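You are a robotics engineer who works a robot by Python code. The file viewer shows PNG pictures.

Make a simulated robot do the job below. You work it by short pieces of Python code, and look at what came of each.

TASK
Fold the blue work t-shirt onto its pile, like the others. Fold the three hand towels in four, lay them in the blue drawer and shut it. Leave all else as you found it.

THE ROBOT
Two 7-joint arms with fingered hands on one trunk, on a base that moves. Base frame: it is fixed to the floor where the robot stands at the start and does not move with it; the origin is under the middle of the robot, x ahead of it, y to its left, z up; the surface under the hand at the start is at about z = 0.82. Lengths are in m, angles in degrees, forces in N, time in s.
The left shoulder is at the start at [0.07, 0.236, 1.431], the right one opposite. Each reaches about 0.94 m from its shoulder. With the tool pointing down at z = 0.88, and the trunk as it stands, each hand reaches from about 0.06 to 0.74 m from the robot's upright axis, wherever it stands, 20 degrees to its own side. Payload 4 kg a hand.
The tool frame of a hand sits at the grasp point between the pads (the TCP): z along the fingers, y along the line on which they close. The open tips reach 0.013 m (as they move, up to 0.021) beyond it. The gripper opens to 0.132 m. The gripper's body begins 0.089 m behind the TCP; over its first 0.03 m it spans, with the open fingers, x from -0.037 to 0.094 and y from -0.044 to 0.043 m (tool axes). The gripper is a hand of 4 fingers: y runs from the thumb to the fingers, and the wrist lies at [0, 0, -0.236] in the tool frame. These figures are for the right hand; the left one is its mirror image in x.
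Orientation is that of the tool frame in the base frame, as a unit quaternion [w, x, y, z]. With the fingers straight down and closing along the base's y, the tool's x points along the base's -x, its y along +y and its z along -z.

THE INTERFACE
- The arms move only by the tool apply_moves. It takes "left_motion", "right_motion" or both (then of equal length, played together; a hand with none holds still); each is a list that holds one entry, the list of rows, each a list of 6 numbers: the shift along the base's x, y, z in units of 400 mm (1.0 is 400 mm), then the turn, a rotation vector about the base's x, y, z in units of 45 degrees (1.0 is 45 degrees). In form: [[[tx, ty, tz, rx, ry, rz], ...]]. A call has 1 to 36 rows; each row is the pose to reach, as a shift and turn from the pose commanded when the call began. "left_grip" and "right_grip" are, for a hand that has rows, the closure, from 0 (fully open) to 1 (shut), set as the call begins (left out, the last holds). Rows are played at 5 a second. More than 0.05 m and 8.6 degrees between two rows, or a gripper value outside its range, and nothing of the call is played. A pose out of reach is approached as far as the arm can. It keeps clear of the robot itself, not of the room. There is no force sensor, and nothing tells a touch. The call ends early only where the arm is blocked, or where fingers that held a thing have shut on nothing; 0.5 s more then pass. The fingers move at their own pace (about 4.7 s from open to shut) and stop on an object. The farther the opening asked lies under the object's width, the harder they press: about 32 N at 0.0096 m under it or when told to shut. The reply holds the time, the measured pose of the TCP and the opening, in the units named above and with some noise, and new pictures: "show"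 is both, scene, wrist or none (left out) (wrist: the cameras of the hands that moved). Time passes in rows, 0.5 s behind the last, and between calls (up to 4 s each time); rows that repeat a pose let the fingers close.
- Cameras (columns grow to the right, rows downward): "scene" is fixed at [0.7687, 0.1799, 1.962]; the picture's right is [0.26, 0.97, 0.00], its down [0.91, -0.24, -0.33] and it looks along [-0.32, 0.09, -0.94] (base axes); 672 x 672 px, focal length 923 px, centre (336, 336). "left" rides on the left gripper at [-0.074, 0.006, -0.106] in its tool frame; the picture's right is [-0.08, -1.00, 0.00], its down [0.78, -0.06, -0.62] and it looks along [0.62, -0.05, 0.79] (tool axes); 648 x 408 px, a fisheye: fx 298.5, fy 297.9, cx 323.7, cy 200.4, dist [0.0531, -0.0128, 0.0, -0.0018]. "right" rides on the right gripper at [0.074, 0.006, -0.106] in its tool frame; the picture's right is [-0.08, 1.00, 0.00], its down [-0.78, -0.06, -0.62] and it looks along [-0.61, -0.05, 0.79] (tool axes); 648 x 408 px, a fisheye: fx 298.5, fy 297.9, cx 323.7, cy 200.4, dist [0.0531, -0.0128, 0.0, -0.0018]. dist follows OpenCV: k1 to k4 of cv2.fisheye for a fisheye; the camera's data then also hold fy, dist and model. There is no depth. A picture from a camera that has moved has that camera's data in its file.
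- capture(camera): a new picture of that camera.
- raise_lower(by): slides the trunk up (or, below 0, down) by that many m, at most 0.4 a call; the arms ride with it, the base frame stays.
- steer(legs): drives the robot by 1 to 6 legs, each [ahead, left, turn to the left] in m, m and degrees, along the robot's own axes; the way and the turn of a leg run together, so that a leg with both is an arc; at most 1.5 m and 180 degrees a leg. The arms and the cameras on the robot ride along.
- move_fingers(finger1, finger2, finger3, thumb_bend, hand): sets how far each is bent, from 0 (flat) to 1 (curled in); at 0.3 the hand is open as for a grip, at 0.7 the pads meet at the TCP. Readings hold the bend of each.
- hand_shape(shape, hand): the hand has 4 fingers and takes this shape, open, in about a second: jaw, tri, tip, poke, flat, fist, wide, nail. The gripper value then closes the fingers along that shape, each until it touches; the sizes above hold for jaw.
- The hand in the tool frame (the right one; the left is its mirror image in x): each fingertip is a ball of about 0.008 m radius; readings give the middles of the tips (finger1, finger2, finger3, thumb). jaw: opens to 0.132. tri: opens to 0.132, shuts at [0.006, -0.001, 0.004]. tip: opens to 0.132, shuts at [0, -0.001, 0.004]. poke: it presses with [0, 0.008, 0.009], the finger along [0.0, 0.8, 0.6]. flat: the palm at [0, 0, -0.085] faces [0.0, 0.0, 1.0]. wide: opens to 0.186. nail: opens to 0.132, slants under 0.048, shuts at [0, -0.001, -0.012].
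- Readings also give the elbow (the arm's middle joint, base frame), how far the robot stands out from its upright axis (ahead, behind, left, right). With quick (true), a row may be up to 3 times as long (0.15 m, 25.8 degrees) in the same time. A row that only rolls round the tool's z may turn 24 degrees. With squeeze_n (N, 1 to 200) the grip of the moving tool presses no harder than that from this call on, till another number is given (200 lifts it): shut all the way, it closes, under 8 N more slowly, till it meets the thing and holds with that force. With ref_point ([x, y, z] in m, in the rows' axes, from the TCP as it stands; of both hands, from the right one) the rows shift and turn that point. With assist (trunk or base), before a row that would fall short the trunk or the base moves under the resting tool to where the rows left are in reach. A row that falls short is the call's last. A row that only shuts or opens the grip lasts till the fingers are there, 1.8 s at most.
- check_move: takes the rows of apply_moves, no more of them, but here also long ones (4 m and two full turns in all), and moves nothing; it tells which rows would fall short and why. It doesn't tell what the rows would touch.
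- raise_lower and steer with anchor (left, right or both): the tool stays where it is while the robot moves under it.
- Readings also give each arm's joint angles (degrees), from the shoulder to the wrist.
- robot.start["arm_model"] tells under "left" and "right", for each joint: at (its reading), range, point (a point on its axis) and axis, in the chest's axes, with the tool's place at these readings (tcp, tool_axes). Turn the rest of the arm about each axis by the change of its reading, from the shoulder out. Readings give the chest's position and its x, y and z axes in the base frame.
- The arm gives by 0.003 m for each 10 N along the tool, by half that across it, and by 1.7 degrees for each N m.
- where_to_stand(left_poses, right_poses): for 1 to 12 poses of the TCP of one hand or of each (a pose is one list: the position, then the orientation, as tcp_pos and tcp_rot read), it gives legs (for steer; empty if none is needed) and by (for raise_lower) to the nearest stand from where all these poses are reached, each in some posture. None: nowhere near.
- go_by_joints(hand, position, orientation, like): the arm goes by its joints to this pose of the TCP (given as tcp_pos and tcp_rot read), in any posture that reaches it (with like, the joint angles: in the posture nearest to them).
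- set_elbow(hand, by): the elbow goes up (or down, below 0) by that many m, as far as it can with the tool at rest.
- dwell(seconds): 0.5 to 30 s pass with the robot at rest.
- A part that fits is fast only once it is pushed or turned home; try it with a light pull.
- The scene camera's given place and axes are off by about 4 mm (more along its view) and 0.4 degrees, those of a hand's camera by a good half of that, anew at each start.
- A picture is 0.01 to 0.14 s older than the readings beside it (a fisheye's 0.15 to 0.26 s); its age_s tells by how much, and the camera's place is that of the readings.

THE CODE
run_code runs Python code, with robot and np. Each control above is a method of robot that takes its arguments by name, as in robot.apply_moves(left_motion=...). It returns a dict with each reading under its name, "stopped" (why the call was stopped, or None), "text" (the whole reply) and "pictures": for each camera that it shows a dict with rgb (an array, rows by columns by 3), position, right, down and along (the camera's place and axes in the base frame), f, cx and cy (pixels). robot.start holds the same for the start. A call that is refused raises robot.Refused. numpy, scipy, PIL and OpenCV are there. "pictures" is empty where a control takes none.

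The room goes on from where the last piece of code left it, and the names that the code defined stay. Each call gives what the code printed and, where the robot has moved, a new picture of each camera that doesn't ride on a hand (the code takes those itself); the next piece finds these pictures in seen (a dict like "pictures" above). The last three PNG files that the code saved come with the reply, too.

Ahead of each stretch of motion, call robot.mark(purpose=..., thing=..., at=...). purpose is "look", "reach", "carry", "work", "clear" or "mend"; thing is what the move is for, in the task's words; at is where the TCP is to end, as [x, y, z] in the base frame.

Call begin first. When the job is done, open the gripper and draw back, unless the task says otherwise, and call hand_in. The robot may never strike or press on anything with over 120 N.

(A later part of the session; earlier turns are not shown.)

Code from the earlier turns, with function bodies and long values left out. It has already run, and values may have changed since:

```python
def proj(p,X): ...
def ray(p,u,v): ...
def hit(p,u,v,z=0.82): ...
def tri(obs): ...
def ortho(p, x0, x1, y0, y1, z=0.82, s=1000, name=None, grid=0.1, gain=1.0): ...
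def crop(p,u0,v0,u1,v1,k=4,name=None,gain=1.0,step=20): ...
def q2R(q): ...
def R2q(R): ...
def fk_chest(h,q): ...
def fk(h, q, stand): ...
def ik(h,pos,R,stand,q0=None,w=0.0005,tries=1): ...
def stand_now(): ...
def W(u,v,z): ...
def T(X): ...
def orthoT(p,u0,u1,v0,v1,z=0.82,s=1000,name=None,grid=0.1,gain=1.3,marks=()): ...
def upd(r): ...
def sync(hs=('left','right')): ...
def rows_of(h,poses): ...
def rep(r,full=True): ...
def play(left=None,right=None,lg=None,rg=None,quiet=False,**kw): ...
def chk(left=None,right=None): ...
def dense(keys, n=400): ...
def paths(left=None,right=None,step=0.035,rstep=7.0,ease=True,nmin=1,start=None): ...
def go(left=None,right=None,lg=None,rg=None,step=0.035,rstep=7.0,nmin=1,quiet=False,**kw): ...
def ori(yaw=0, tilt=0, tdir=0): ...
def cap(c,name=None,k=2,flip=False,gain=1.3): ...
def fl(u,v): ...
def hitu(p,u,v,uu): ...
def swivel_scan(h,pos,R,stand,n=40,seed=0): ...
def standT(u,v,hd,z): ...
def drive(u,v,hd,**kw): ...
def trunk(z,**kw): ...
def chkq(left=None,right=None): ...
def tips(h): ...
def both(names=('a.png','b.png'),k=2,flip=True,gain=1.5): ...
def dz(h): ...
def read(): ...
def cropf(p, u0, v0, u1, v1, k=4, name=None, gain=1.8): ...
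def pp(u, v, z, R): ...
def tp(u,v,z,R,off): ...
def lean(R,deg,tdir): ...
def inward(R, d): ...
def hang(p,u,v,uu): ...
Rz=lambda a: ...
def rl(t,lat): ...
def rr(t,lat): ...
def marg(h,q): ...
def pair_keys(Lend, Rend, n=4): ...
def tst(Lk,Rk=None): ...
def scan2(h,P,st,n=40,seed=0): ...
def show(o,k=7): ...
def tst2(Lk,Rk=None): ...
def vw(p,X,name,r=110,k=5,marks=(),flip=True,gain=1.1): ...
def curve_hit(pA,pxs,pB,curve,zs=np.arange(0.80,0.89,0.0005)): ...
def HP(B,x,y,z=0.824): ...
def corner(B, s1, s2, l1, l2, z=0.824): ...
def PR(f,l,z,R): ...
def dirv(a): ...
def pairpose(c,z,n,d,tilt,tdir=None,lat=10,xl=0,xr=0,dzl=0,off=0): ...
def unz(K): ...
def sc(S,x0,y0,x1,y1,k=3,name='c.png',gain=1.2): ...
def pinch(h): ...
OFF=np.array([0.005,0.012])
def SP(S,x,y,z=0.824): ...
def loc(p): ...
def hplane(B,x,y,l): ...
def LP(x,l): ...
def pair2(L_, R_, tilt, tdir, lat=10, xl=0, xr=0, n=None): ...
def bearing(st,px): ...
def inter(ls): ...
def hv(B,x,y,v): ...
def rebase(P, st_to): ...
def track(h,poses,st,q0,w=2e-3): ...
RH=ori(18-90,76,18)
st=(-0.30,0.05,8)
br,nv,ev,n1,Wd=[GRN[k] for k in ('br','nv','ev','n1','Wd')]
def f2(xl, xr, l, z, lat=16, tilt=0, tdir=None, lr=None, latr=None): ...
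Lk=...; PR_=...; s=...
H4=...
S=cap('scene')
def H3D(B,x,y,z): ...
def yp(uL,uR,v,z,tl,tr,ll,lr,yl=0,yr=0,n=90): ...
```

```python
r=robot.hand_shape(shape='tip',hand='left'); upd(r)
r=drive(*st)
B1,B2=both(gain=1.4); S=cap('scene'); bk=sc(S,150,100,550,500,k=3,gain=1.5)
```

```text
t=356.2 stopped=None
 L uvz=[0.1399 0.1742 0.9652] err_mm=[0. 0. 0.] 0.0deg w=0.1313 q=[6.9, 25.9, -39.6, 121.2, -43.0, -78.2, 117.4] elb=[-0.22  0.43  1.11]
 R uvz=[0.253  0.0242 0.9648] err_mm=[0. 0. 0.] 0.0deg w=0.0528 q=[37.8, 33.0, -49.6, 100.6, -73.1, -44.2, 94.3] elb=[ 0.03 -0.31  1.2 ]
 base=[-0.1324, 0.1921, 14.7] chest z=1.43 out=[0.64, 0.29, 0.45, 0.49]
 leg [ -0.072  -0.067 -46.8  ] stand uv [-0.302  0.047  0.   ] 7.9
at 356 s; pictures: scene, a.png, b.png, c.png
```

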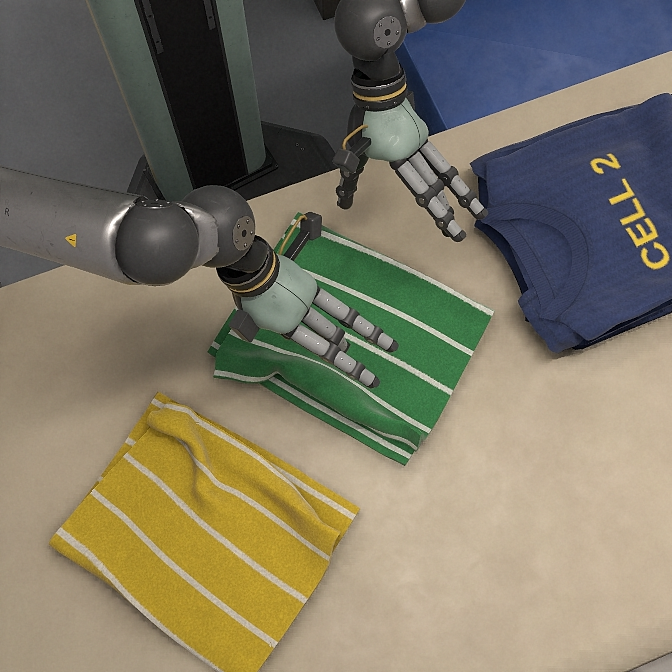

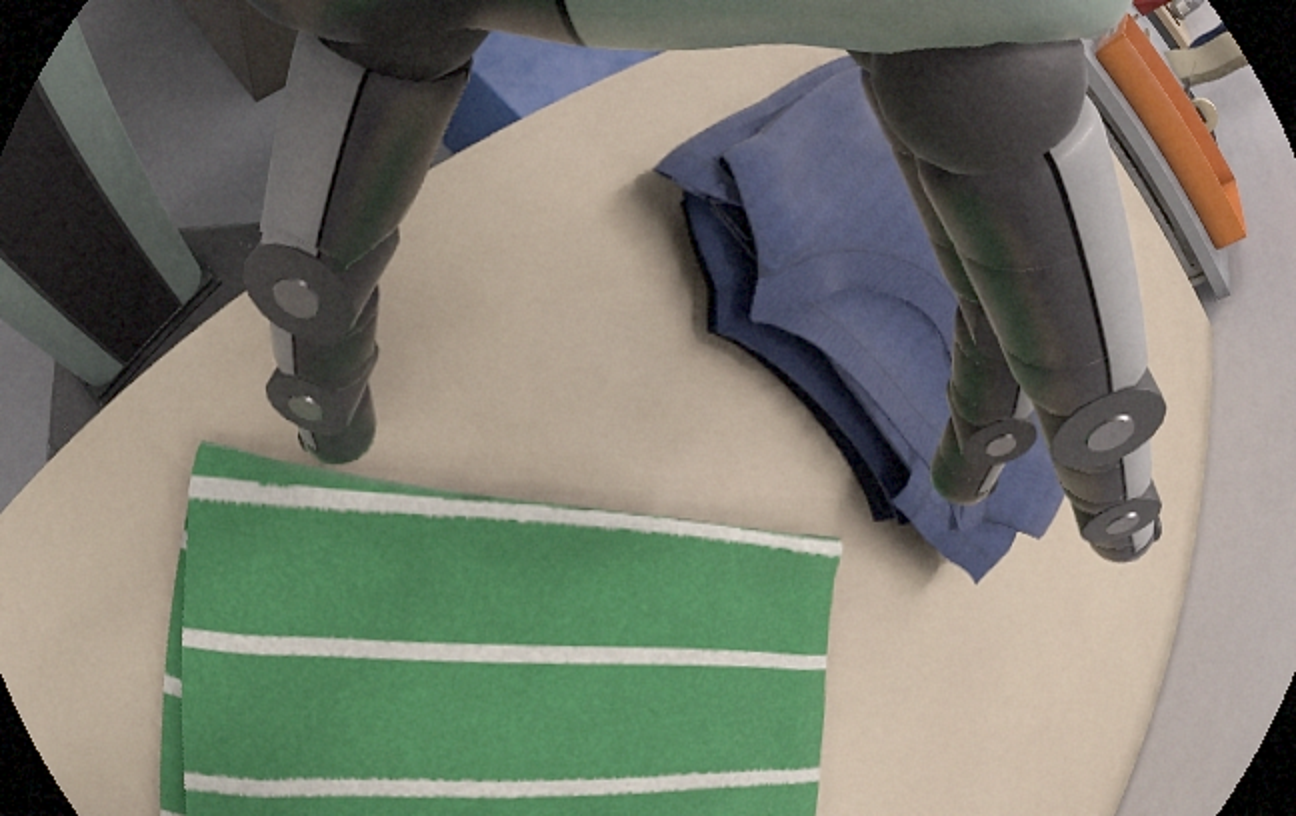

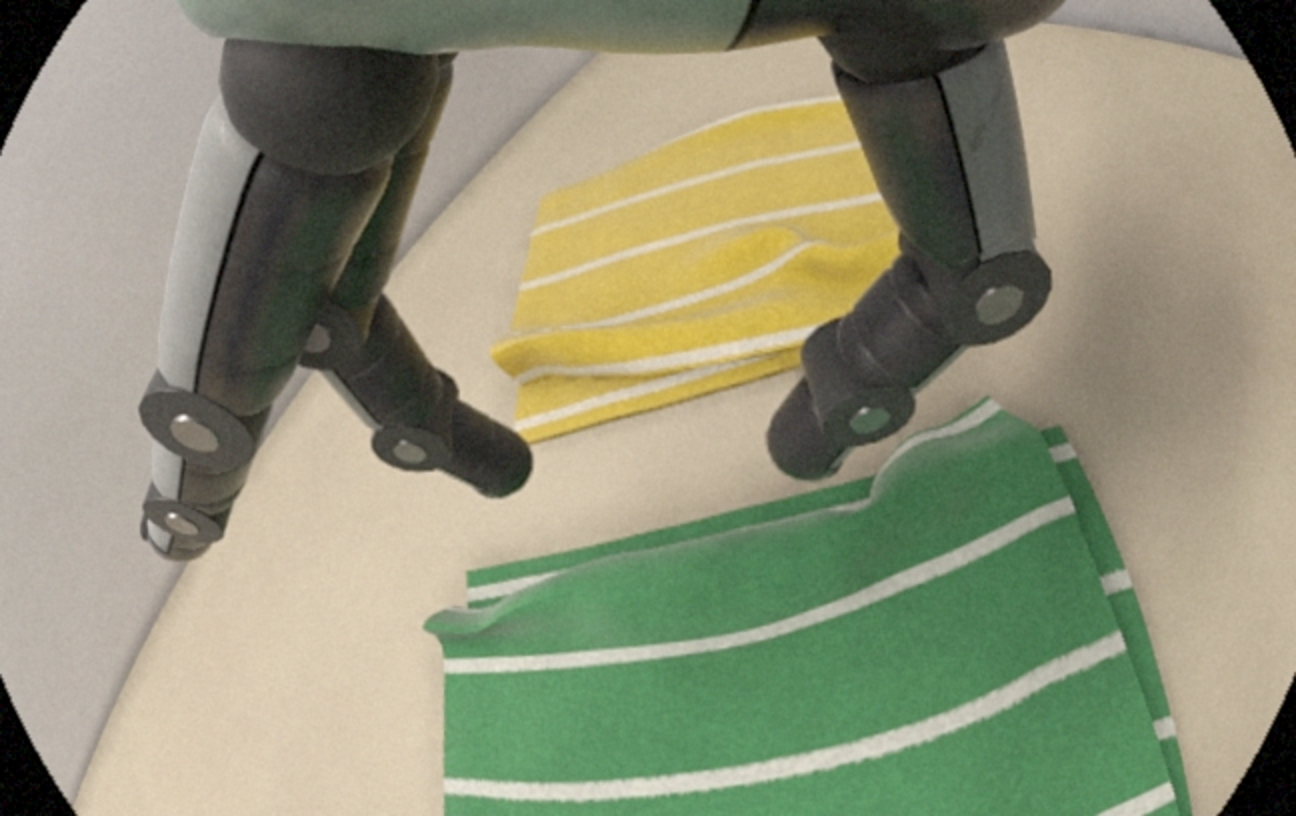

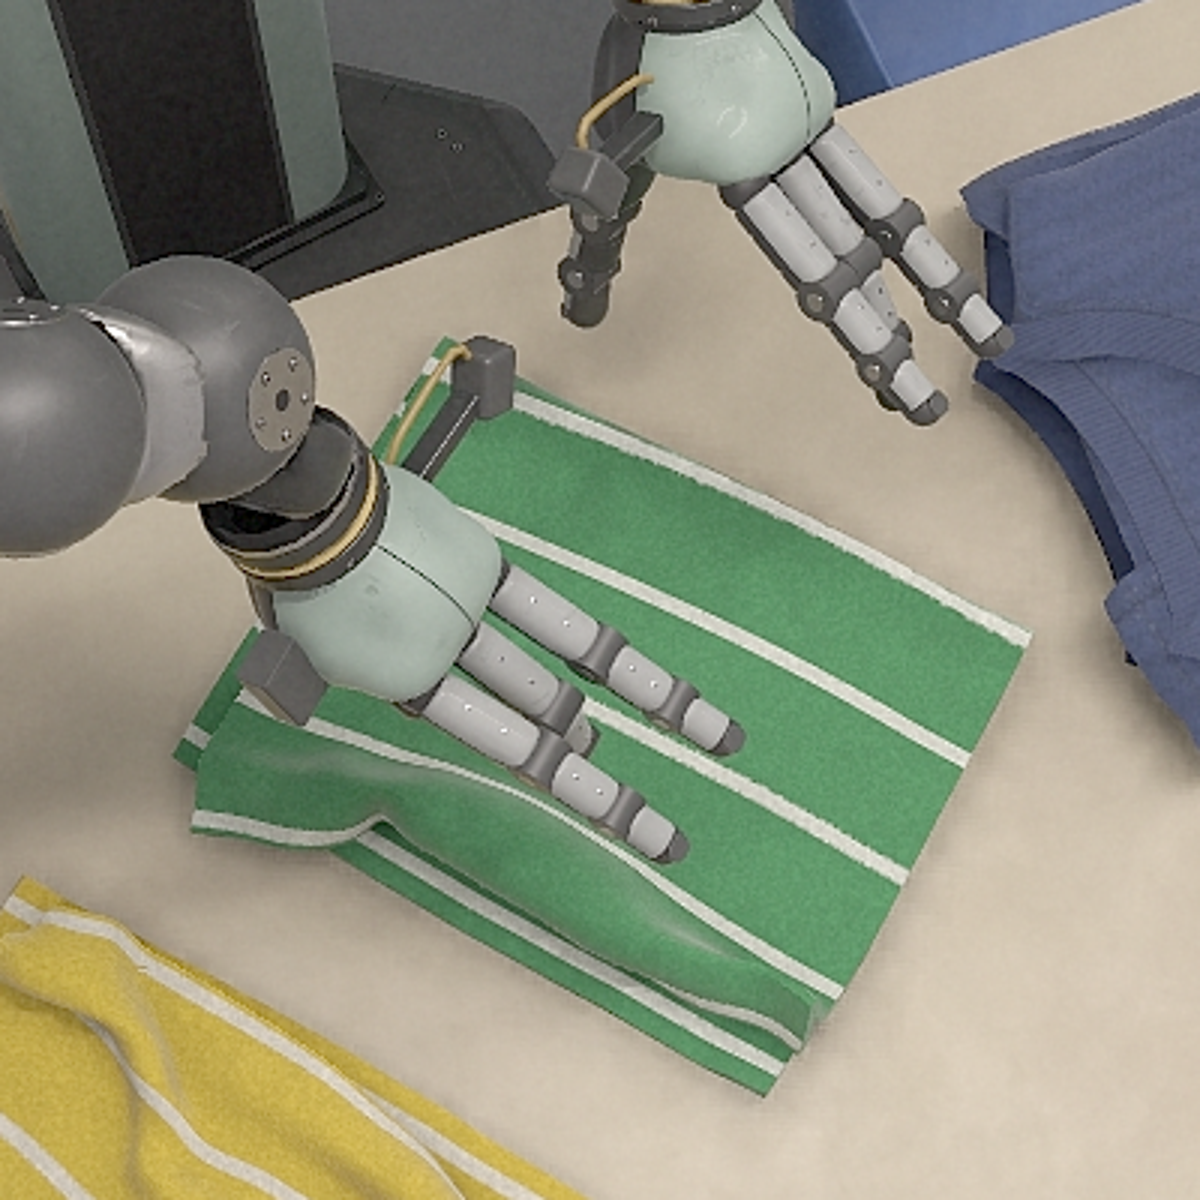

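```python
print('L',[loc(HP(B1,*p,z)) for p,z in [((203,441),0.835),((841,540),0.835),((520,502),0.835),((183,637),0.83),((826,663),0.83),((165,684),0.824),((185,780),0.83),((820,775),0.83)]])
print('R',[loc(HP(B2,*p,z)) for p,z in [((467,572),0.824),((1060,427),0.824),((1074,505),0.83),((443,666),0.83),((1128,578),0.824),((444,787),0.83),((1122,640),0.83),((760,635),0.84),((760,772),0.83)]])
```

```text
L [array([-0.2346, -0.0035]), array([-0.2392,  0.2973]), array([-0.2354,  0.1311]), array([-0.1557,  0.0014]), array([-0.1746,  0.2965]), array([-0.1329, -0.0069]), array([-0.0955,  0.0064]), array([-0.1142,  0.3   ])]
R [array([-0.0032,  0.3007]), array([-0.0004, -0.0011]), array([-0.0383,  0.0092]), array([-0.0563,  0.3064]), array([-0.0723, -0.0044]), array([-0.1174,  0.3012]), array([-0.0952,  0.0083]), array([-0.062 ,  0.1429]), array([-0.1136,  0.1508])]
at 356 s; pictures: none, as the robot has not moved
```

```python
robot.mark(purpose='reach',thing='green hand towel',at=[float(x) for x in W(*LP(-0.14,0.15),0.835)])
K=[f2(-0.222,-0.066,0.147,0.885,lat=16,tilt=8,lr=0.152),f2(-0.218,-0.070,0.147,0.8325,lat=16,tilt=2,lr=0.152)]
s=tst2(*unz(K)); print(s)
if 'every' in s:
    go(*unz(K),lg=0.63,rg=0.63,nmin=15)
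    print(dz('left'),dz('right')); print(tips('left').round(4)); print(tips('right').round(4))
    B1,B2=both(gain=1.4)
```

```text
every row is in reach
t=359.6 stopped=None
 L uvz=[0.1586 0.1667 0.84  ] err_mm=[ 0.1 -0.4  2.7] 0.3deg w=0.0485 q=[5.9, 5.2, -16.4, 88.9, -58.6, -70.6, 104.5] elb=[-0.2   0.32  1.09]
 R uvz=[0.2534 0.0493 0.8403] err_mm=[ 0.2 -0.3  3. ] 0.3deg w=0.0482 q=[50.1, 14.4, -63.0, 48.8, -72.1, -20.9, 79.5] elb=[ 0.08 -0.19  1.22]
 base=[-0.1324, 0.1921, 14.7] chest z=1.4311 out=[0.66, 0.29, 0.32, 0.38]
2.6966193935720195 2.9966193935722085
[[0.2514 0.2131 0.8617]
 [0.1846 0.1844 0.8358]
 [0.2233 0.2467 0.845 ]
 [0.1329 0.1457 0.8356]]
[[0.3206 0.1246 0.8606]
 [0.2779 0.0696 0.8364]
 [0.3504 0.0913 0.8506]
 [0.2265 0.0302 0.8361]]
at 360 s; pictures: scene, a.png, b.png
```

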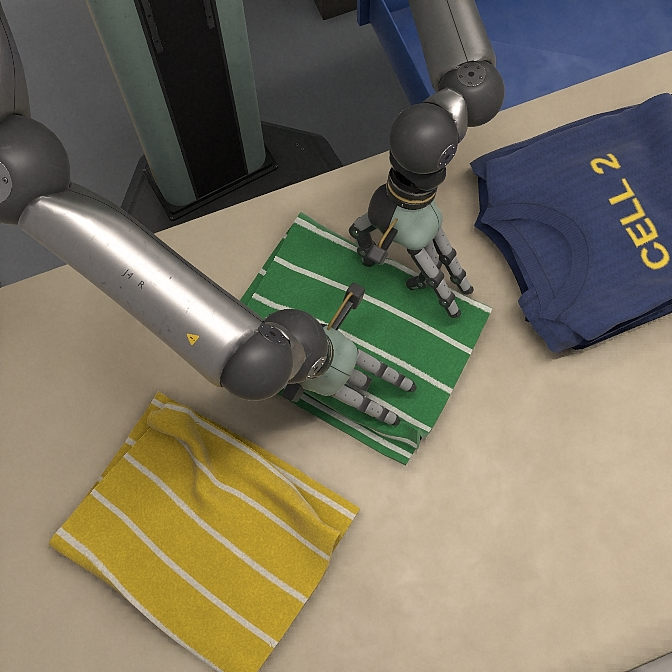

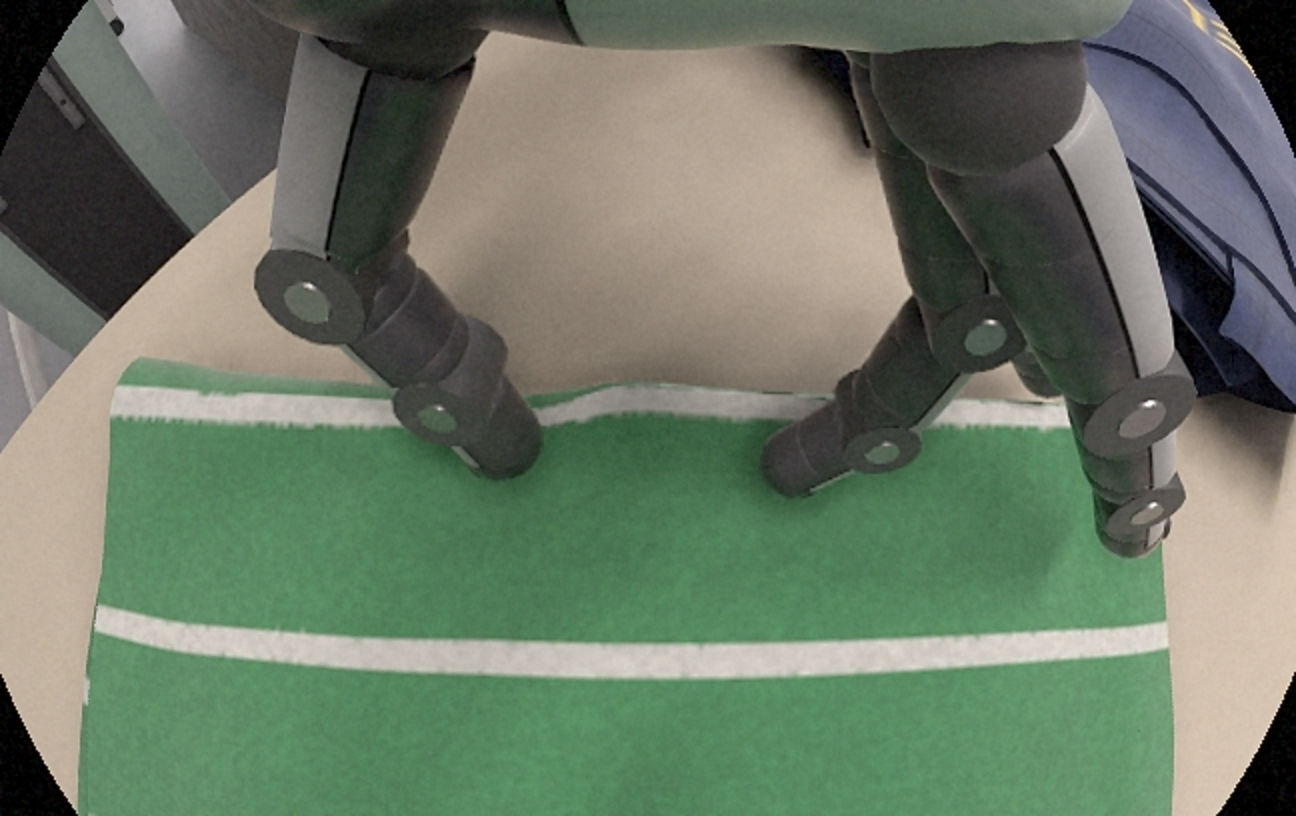

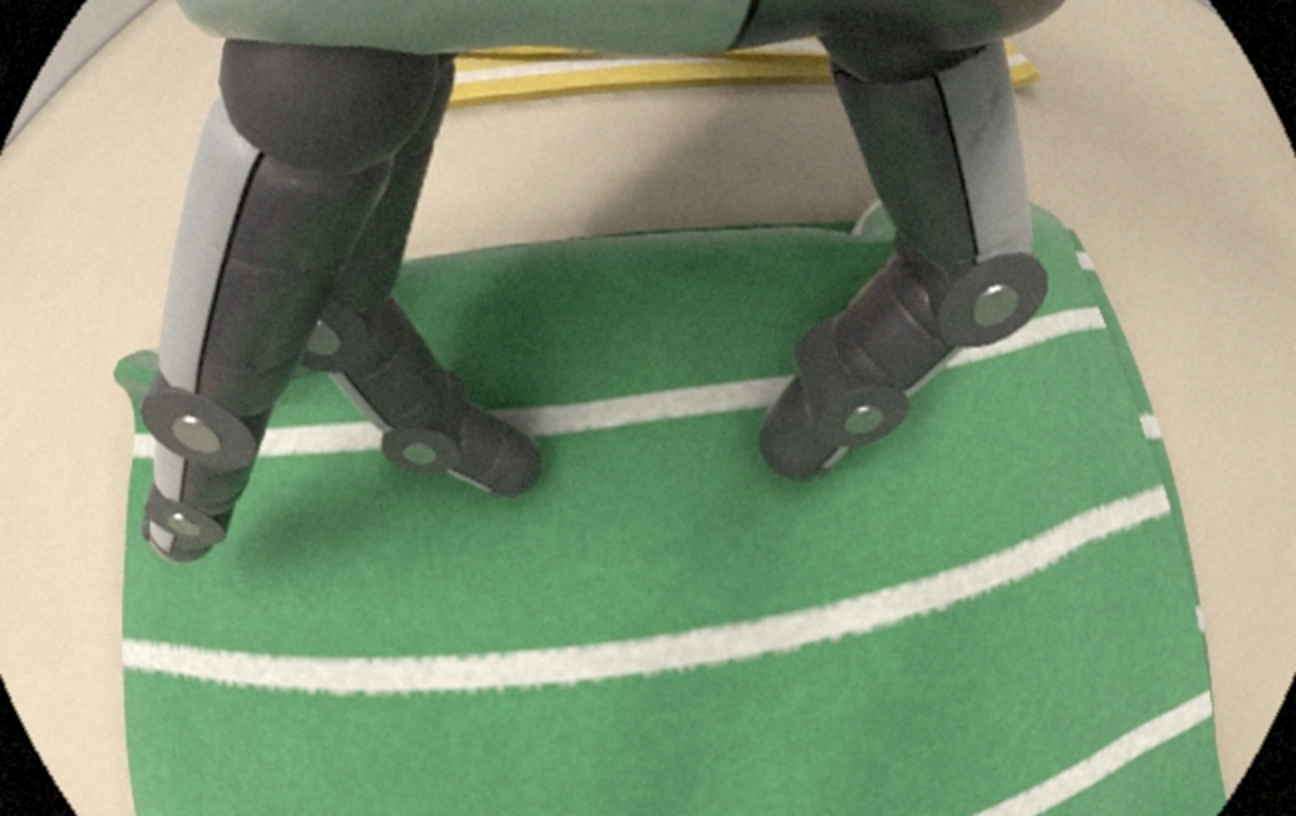

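```python
robot.mark(purpose='work',thing='green hand towel',at=[float(x) for x in W(*LP(-0.14,0.15),1.0)])
a,b=K[-1]
play([a]*9,[b]*9,lg=1.0,rg=1.0,squeeze_n=16)
K=[f2(-0.218,-0.070,0.147,0.90,lat=16,tilt=8,lr=0.152,tdir=20)]
go(*unz(K),step=0.02)
B1,B2=both(gain=1.4); S=cap('scene'); bk=sc(S,150,100,550,500,k=3,gain=1.5)
```

```text
t=363.9 stopped=None
 L uvz=[0.1586 0.1657 0.8401] err_mm=[ 0.1 -1.4  2.8] 0.4deg w=0.004 q=[5.8, 5.3, -16.8, 89.1, -58.1, -70.5, 104.4] elb=[-0.2   0.33  1.09]
 R uvz=[0.2527 0.0497 0.8398] err_mm=[-0.5  0.1  2.5] 0.2deg w=0.0083 q=[50.1, 14.3, -63.1, 48.8, -72.1, -21.1, 79.6] elb=[ 0.08 -0.19  1.22]
 base=[-0.1324, 0.1921, 14.7] chest z=1.4309 out=[0.64, 0.29, 0.32, 0.38]
t=365.2 stopped=None
 L uvz=[0.1579 0.1665 0.9057] err_mm=[-0.1 -0.5  1. ] 0.3deg w=0.0036 q=[2.4, -0.1, -10.1, 101.9, -70.7, -80.0, 110.0] elb=[-0.22  0.29  1.09]
 R uvz=[0.2516 0.0492 0.9054] err_mm=[-1.1 -0.4  0.6] 0.3deg w=0.0079 q=[50.7, 23.6, -63.2, 72.4, -75.2, -23.3, 93.2] elb=[ 0.08 -0.25  1.23]
 base=[-0.1324, 0.1921, 14.7] chest z=1.4298 out=[0.64, 0.29, 0.29, 0.43]
at 365 s; pictures: scene, a.png, b.png, c.png
```

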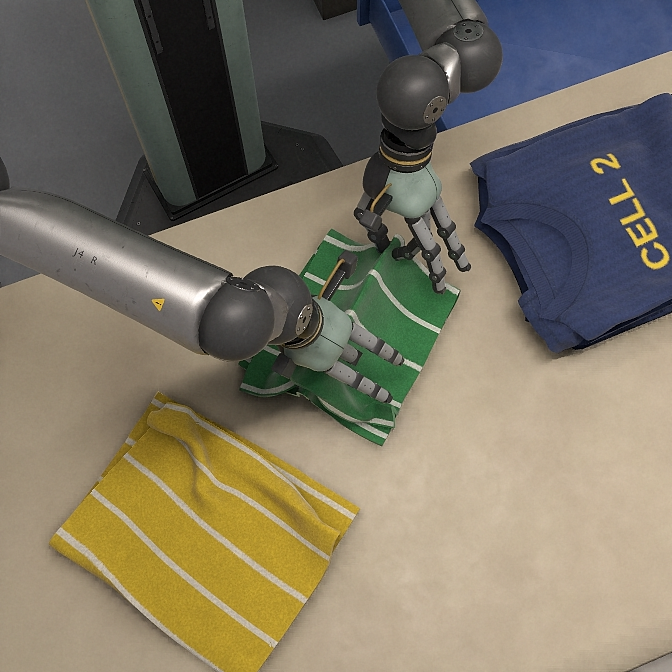

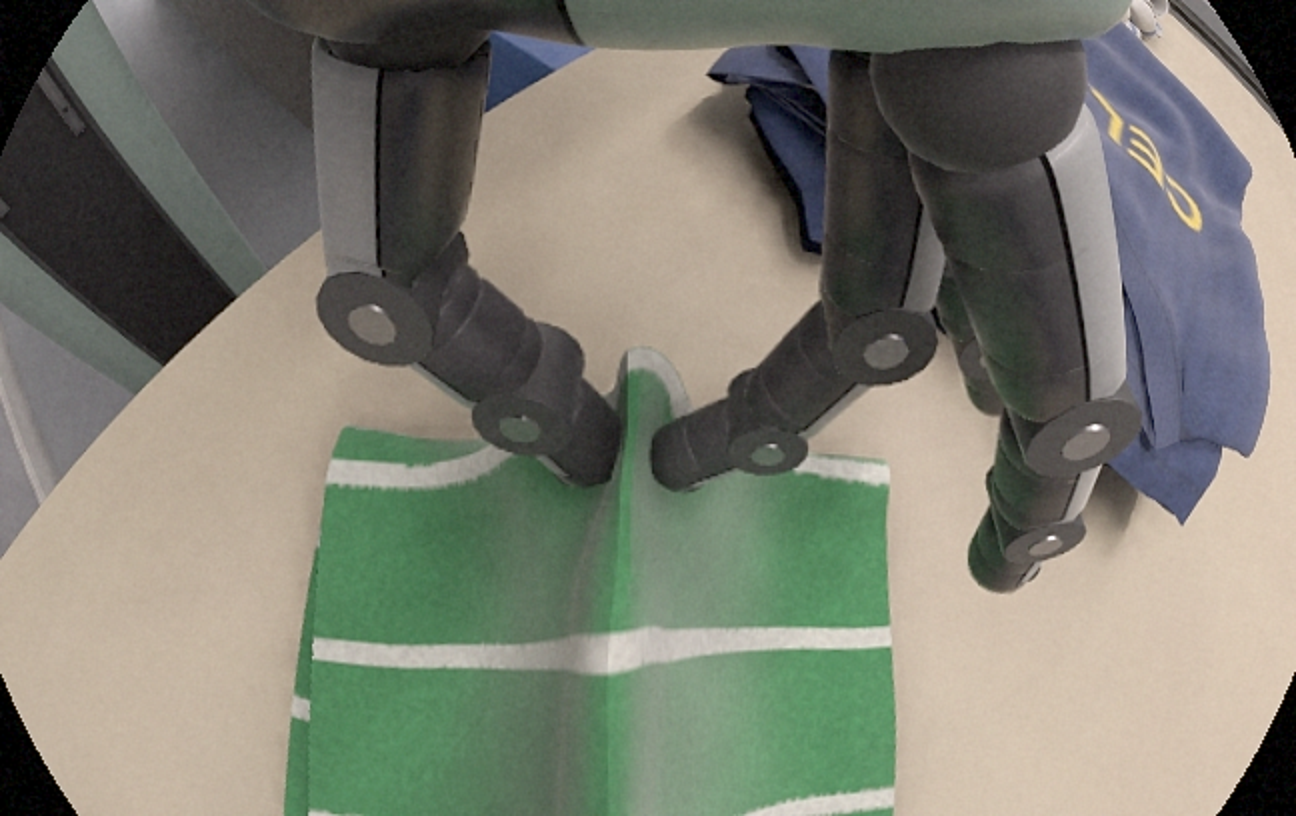

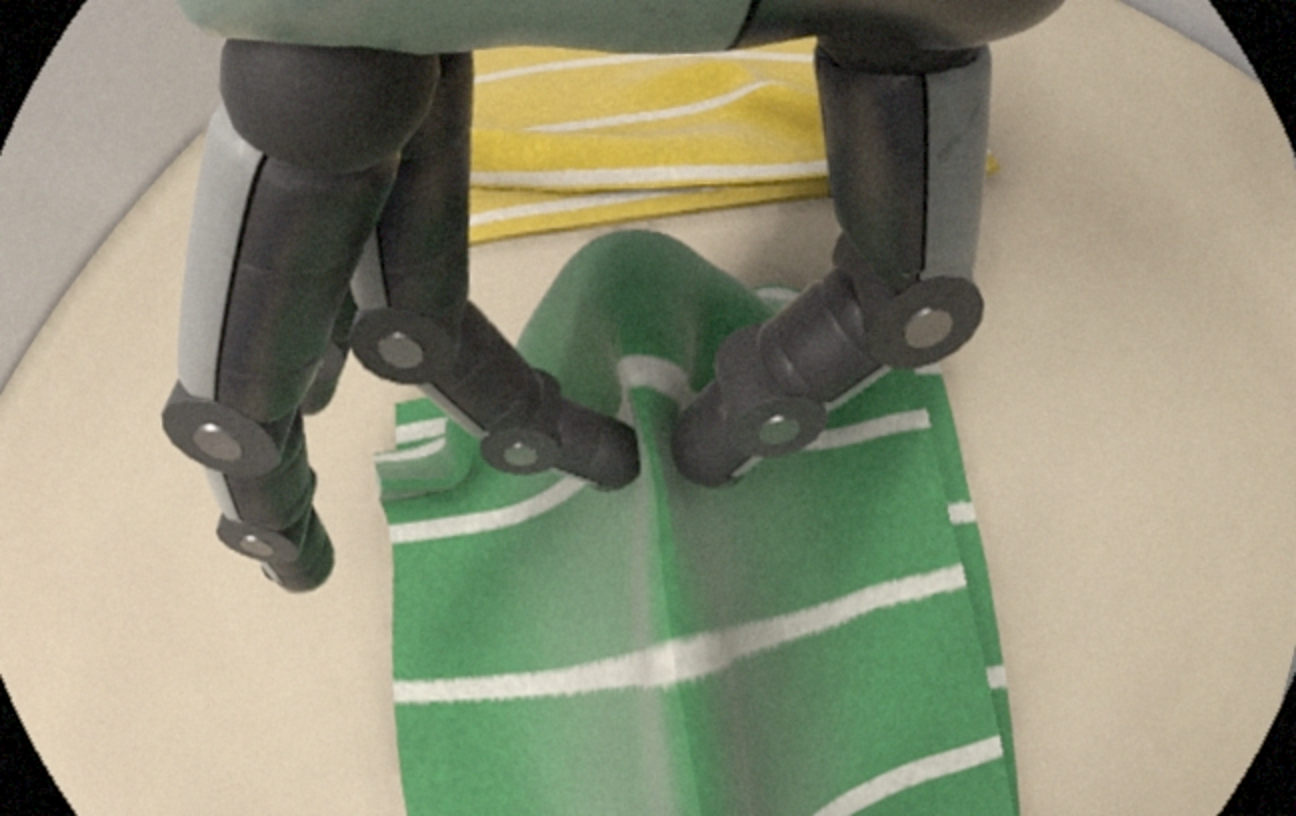

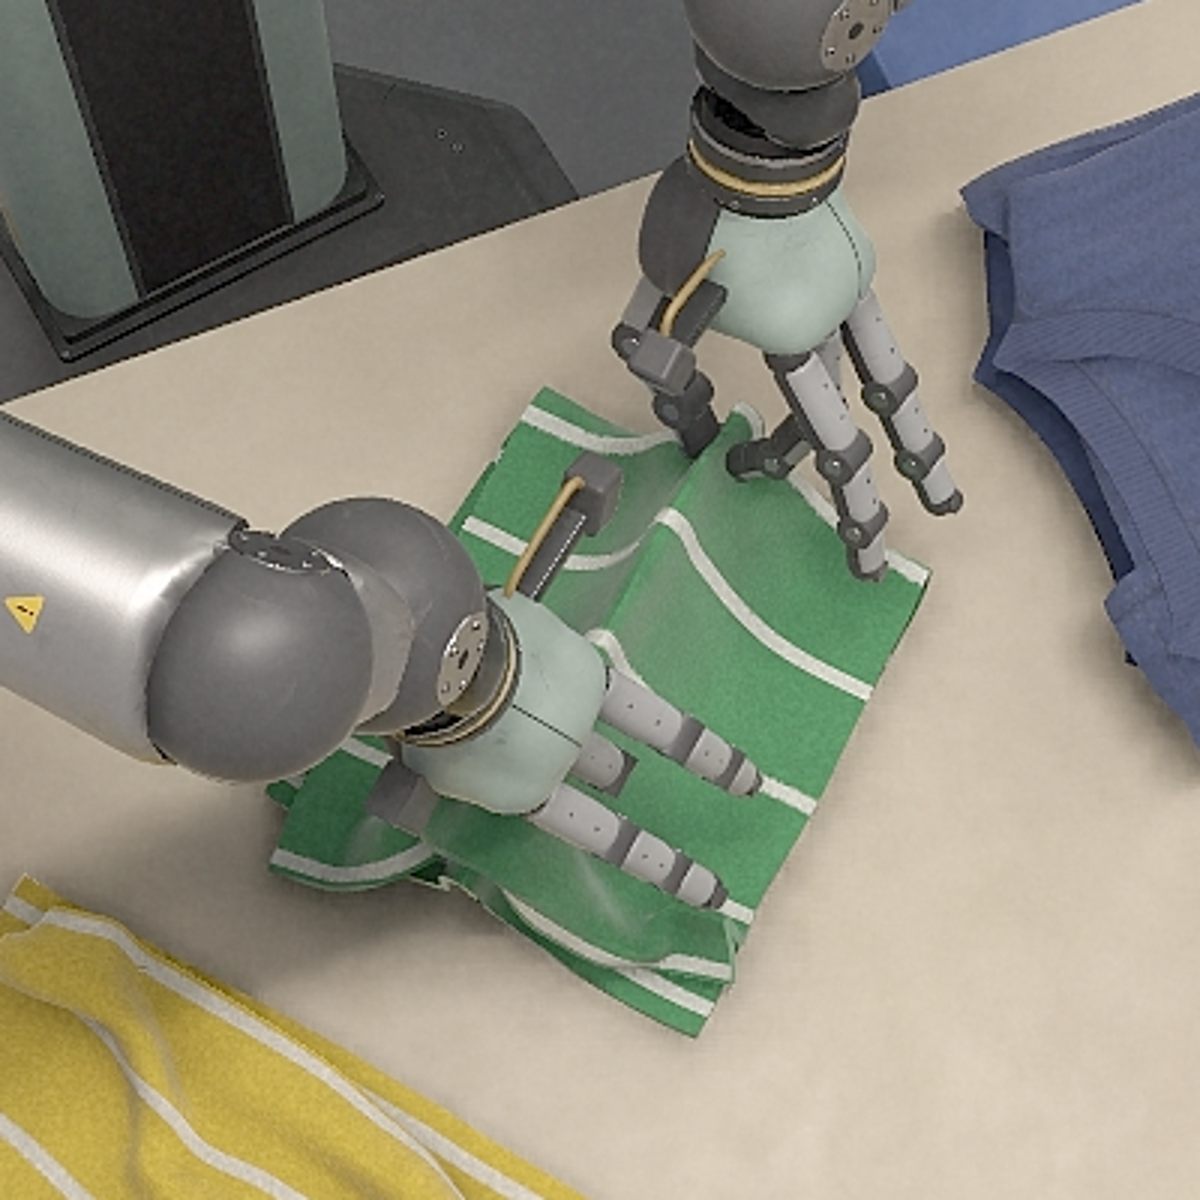

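```python
stD=(-0.26,0.21,80)
a,b=yp(-0.255,-0.107,0.83,1.05,40,40,15,12)
a,b=rebase(a,stD),rebase(b,stD); print(T(a[0]),T(b[0]))
K=[f2(-0.218,-0.070,0.165,0.985,lat=16,tilt=25,lr=0.165,tdir=20),(a,b)]
s=tst2(*unz(K)); print(s)
if 'every' in s:
    go(*unz(K),step=0.03)
    B1,B2=both(gain=1.4); S=cap('scene'); bk=sc(S,250,150,650,550,k=3,gain=1.5)
```

```text
[0.28623603 0.23326291 1.05369971] [0.33240469 0.09019417 1.05374652]
every row is in reach
t=367.6 stopped=None
 L uvz=[0.2863 0.2319 1.0535] err_mm=[ 0.  -1.3 -0.2] 0.3deg w=0.0026 q=[23.8, 25.8, -31.4, 111.3, -54.1, -67.7, 99.5] elb=[-0.13  0.45  1.15]
 R uvz=[0.3322 0.0908 1.0542] err_mm=[-0.2  0.6  0.5] 0.1deg w=0.0066 q=[47.4, 33.0, -58.0, 102.5, -51.6, -46.5, 104.3] elb=[ 0.06 -0.31  1.24]
 base=[-0.1324, 0.1921, 14.7] chest z=1.4301 out=[0.72, 0.29, 0.45, 0.48]
at 369 s; pictures: scene, a.png, b.png, c.png
```

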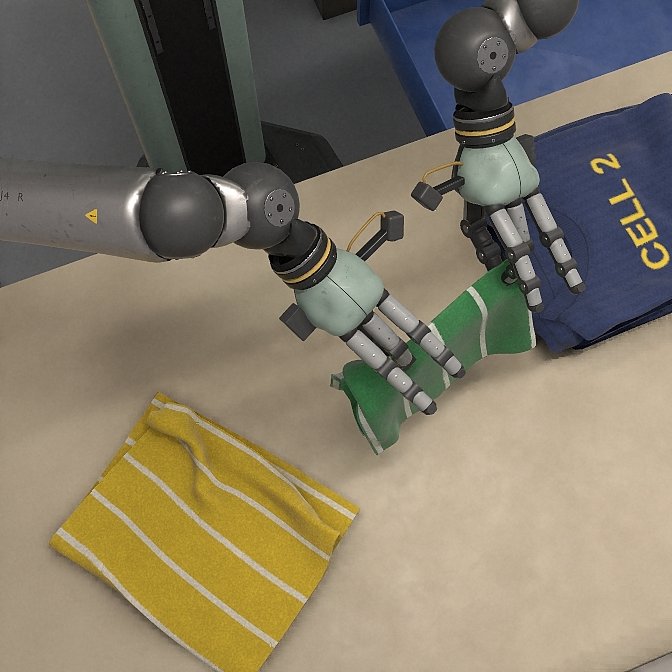

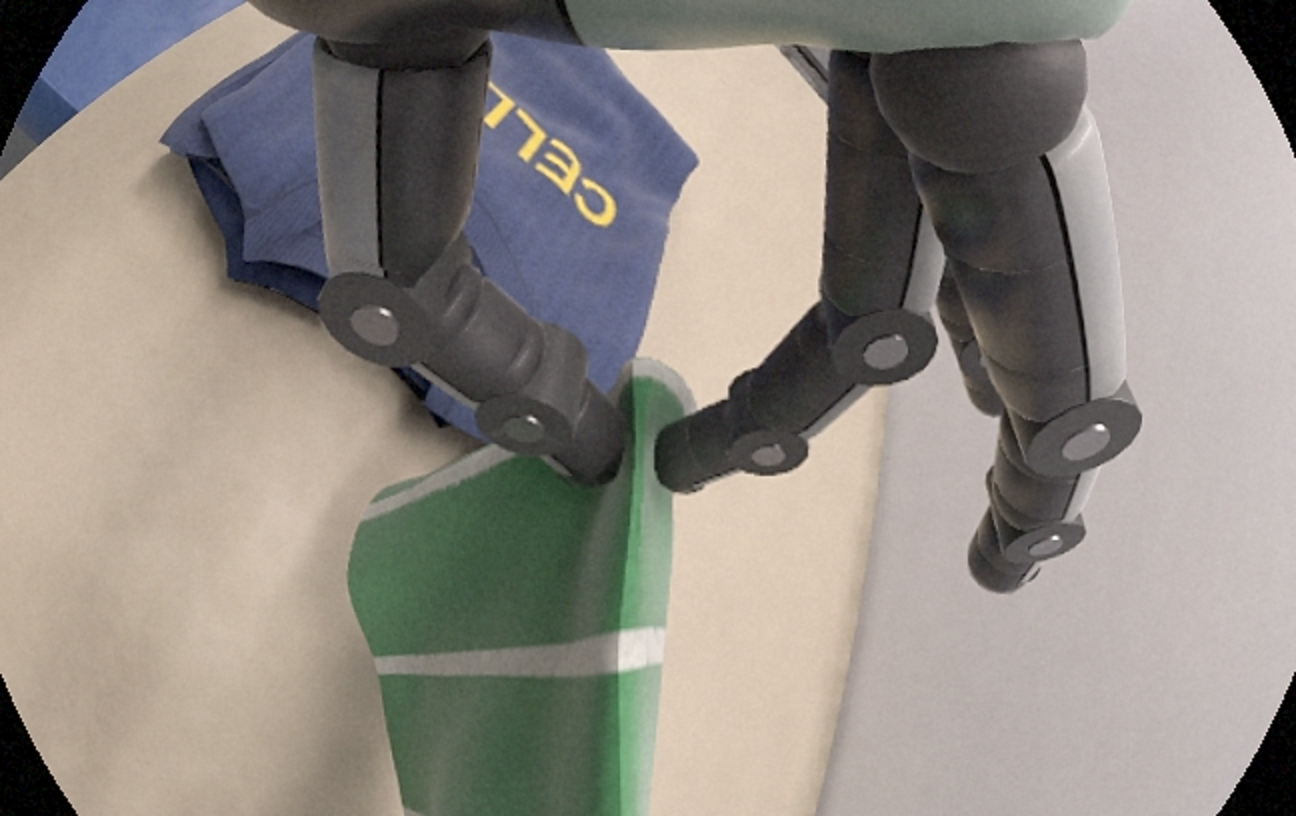

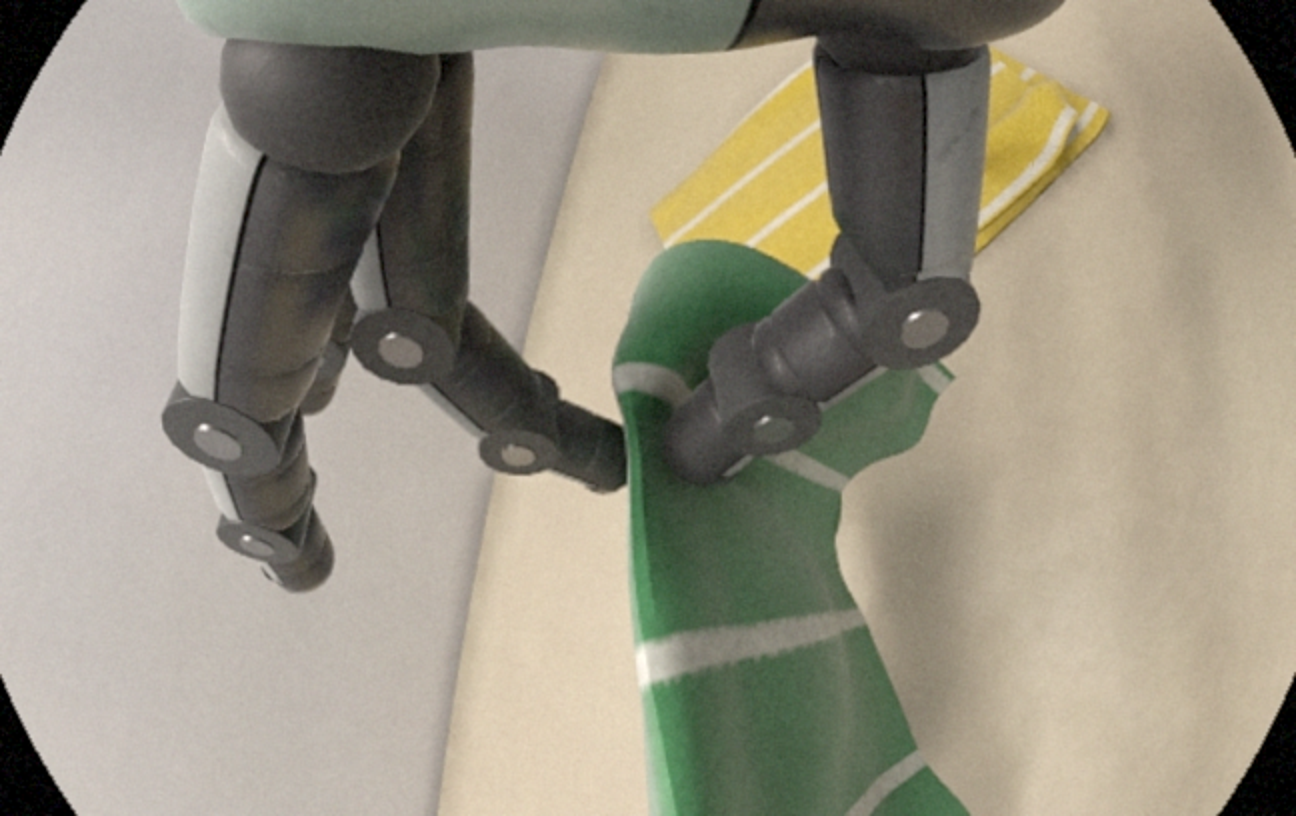

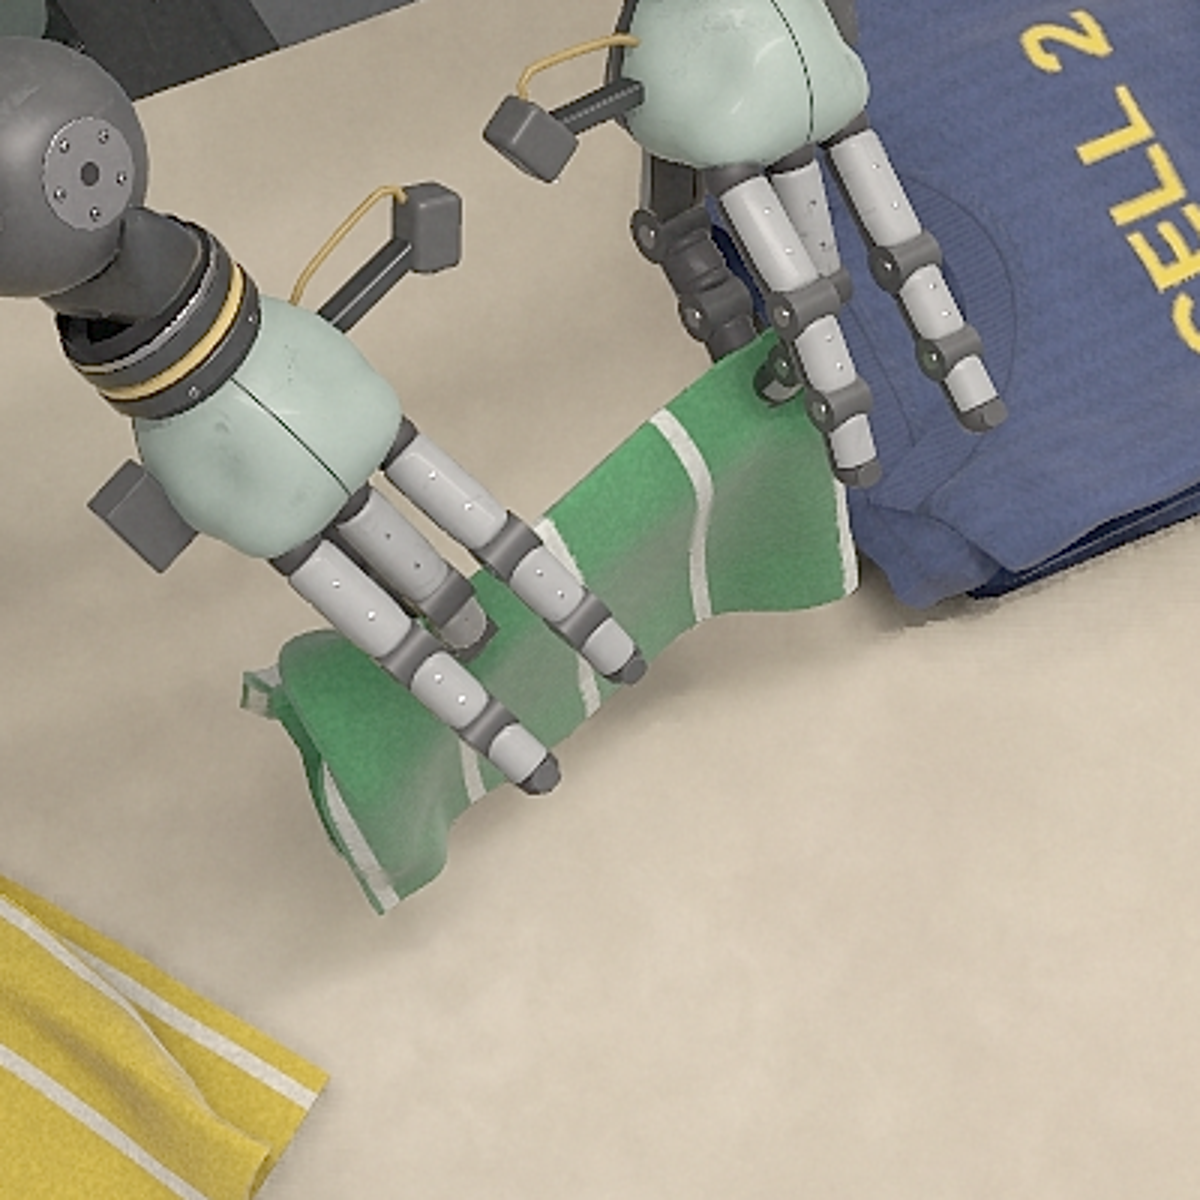

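```python
B1,B2=both(gain=1.4); S=cap('scene')
pl,pr=pinch('left'),pinch('right'); e2=(pl-pr)[:2]/np.linalg.norm((pl-pr)[:2]); nn=np.array([e2[1],-e2[0]])
def l2(p): p=np.asarray(p); return np.round([(p[:2]-pr[:2])@nn,(p[:2]-pr[:2])@e2,p[2]-pr[2]],3)
X,e=tri([(S,*bk(243,675)),(B2,*fl(955,378))]); print('near hem corner',l2(T(X)),e)
for z in (0.91,0.925): print(z,'far hem',l2([*SP(S,*bk(380,913),z),z]),'far foldside',l2([*SP(S,*bk(858,590),z),z]),'far mid',l2([*SP(S,*bk(595,712),z),z]),'near L',l2([*HP(B1,370,503,z),z]),l2([*HP(B1,375,660,z),z]),'near R',l2([*HP(B2,842,490,z),z]),l2([*HP(B2,865,617,z),z]),l2([*HP(B2,955,378,z),z]))
```

```text
near hem corner [-0.054 -0.042 -0.117] [array([-3.1, -1.5]), array([ 3.5, -4. ])]
0.91 far hem [ 0.043 -0.066 -0.14 ] far foldside [ 0.066  0.166 -0.14 ] far mid [ 0.036  0.051 -0.14 ] near L [-0.029  0.149 -0.14 ] [-0.016  0.089 -0.14 ] near R [ 0.004 -0.023 -0.14 ] [ 0.004  0.031 -0.14 ] [-0.055 -0.054 -0.14 ]
0.925 far hem [ 0.045 -0.069 -0.125] far foldside [ 0.068  0.161 -0.125] far mid [ 0.038  0.047 -0.125] near L [-0.032  0.146 -0.125] [-0.02   0.09  -0.125] near R [-0.001 -0.019 -0.125] [-0.001  0.033 -0.125] [-0.057 -0.048 -0.125]
at 370 s; pictures: a.png, b.png
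```

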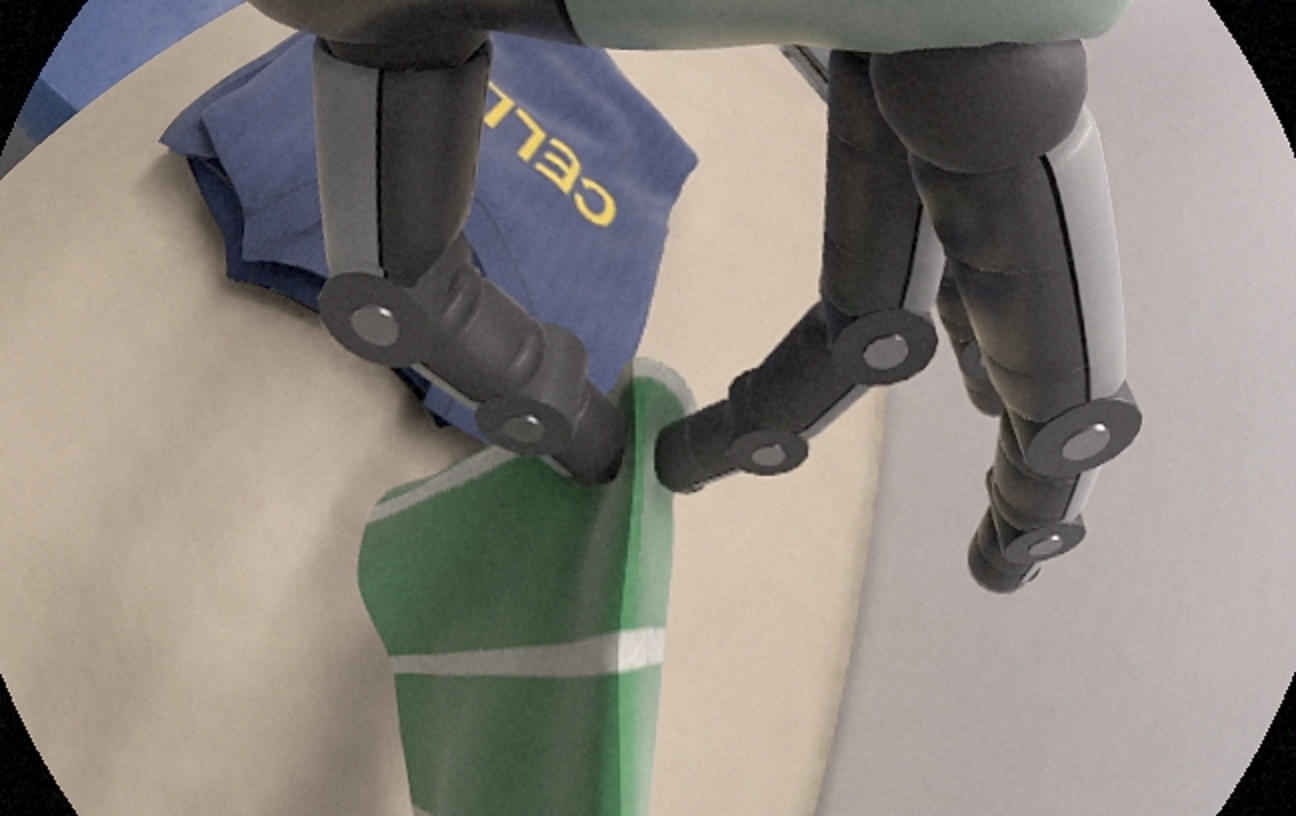

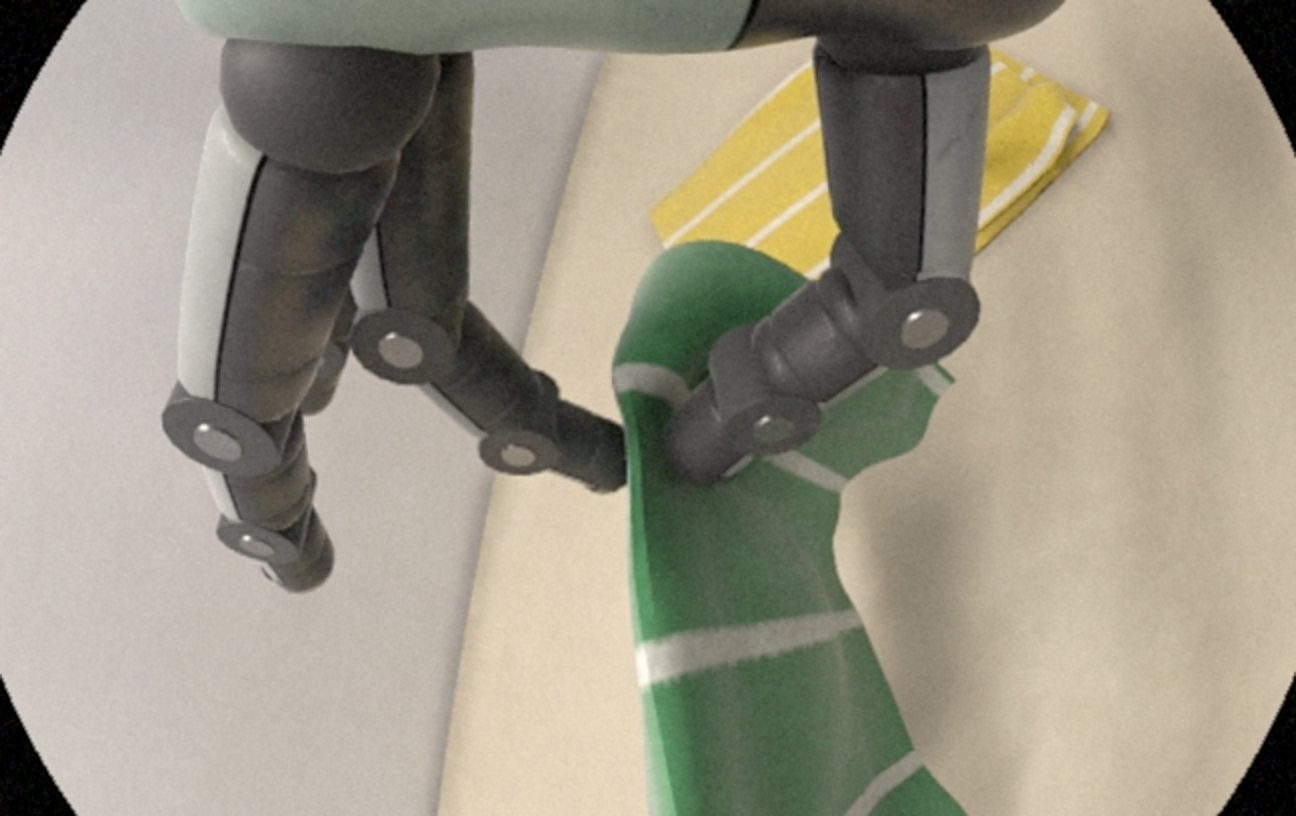

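```python
robot.mark(purpose='carry',thing='green hand towel',at=[float(x) for x in W(-0.18,0.745,0.71)])
r=drive(-0.26,0.255,80)
if not r['stopped']:
    trunk(1.335)
    B1,B2=both(gain=1.5); print(pinch('left'),pinch('right'))
```

```text
t=373.5 stopped=None
 L uvz=[-0.2615  0.869   1.0536] err_mm=[0. 0. 0.] 0.0deg w=0.0026 q=[23.8, 25.8, -31.4, 111.4, -54.1, -67.7, 99.4] elb=[-0.59  0.54  1.15]
 R uvz=[-0.1128  0.8709  1.0543] err_mm=[0. 0. 0.] 0.0deg w=0.0066 q=[47.3, 33.1, -58.0, 102.6, -51.4, -46.6, 104.3] elb=[0.19 0.49 1.24]
 base=[-0.1164, 0.4031, 87.7] chest z=1.4301 out=[0.71, 0.29, 0.45, 0.48]
 leg [ 0.186  0.129 72.1  ] stand uv [-0.261  0.255  0.   ] 80.9
t=375.3 stopped=None
 L uvz=[-0.2613  0.8689  0.9592] err_mm=[0. 0. 0.] 0.0deg w=0.0026 q=[23.8, 25.8, -31.4, 111.3, -54.1, -67.8, 99.4] elb=[-0.59  0.54  1.05]
 R uvz=[-0.1129  0.8713  0.9597] err_mm=[0. 0. 0.] 0.0deg w=0.0066 q=[47.2, 33.0, -57.9, 102.5, -51.5, -46.7, 104.2] elb=[0.19 0.49 1.14]
 base=[-0.1164, 0.4031, 87.7] chest z=1.3356 out=[0.71, 0.29, 0.45, 0.48]
[-0.25998609  0.87206981  0.95550677] [-0.11400128  0.87444023  0.95595947]
at 376 s; pictures: scene, a.png, b.png
```

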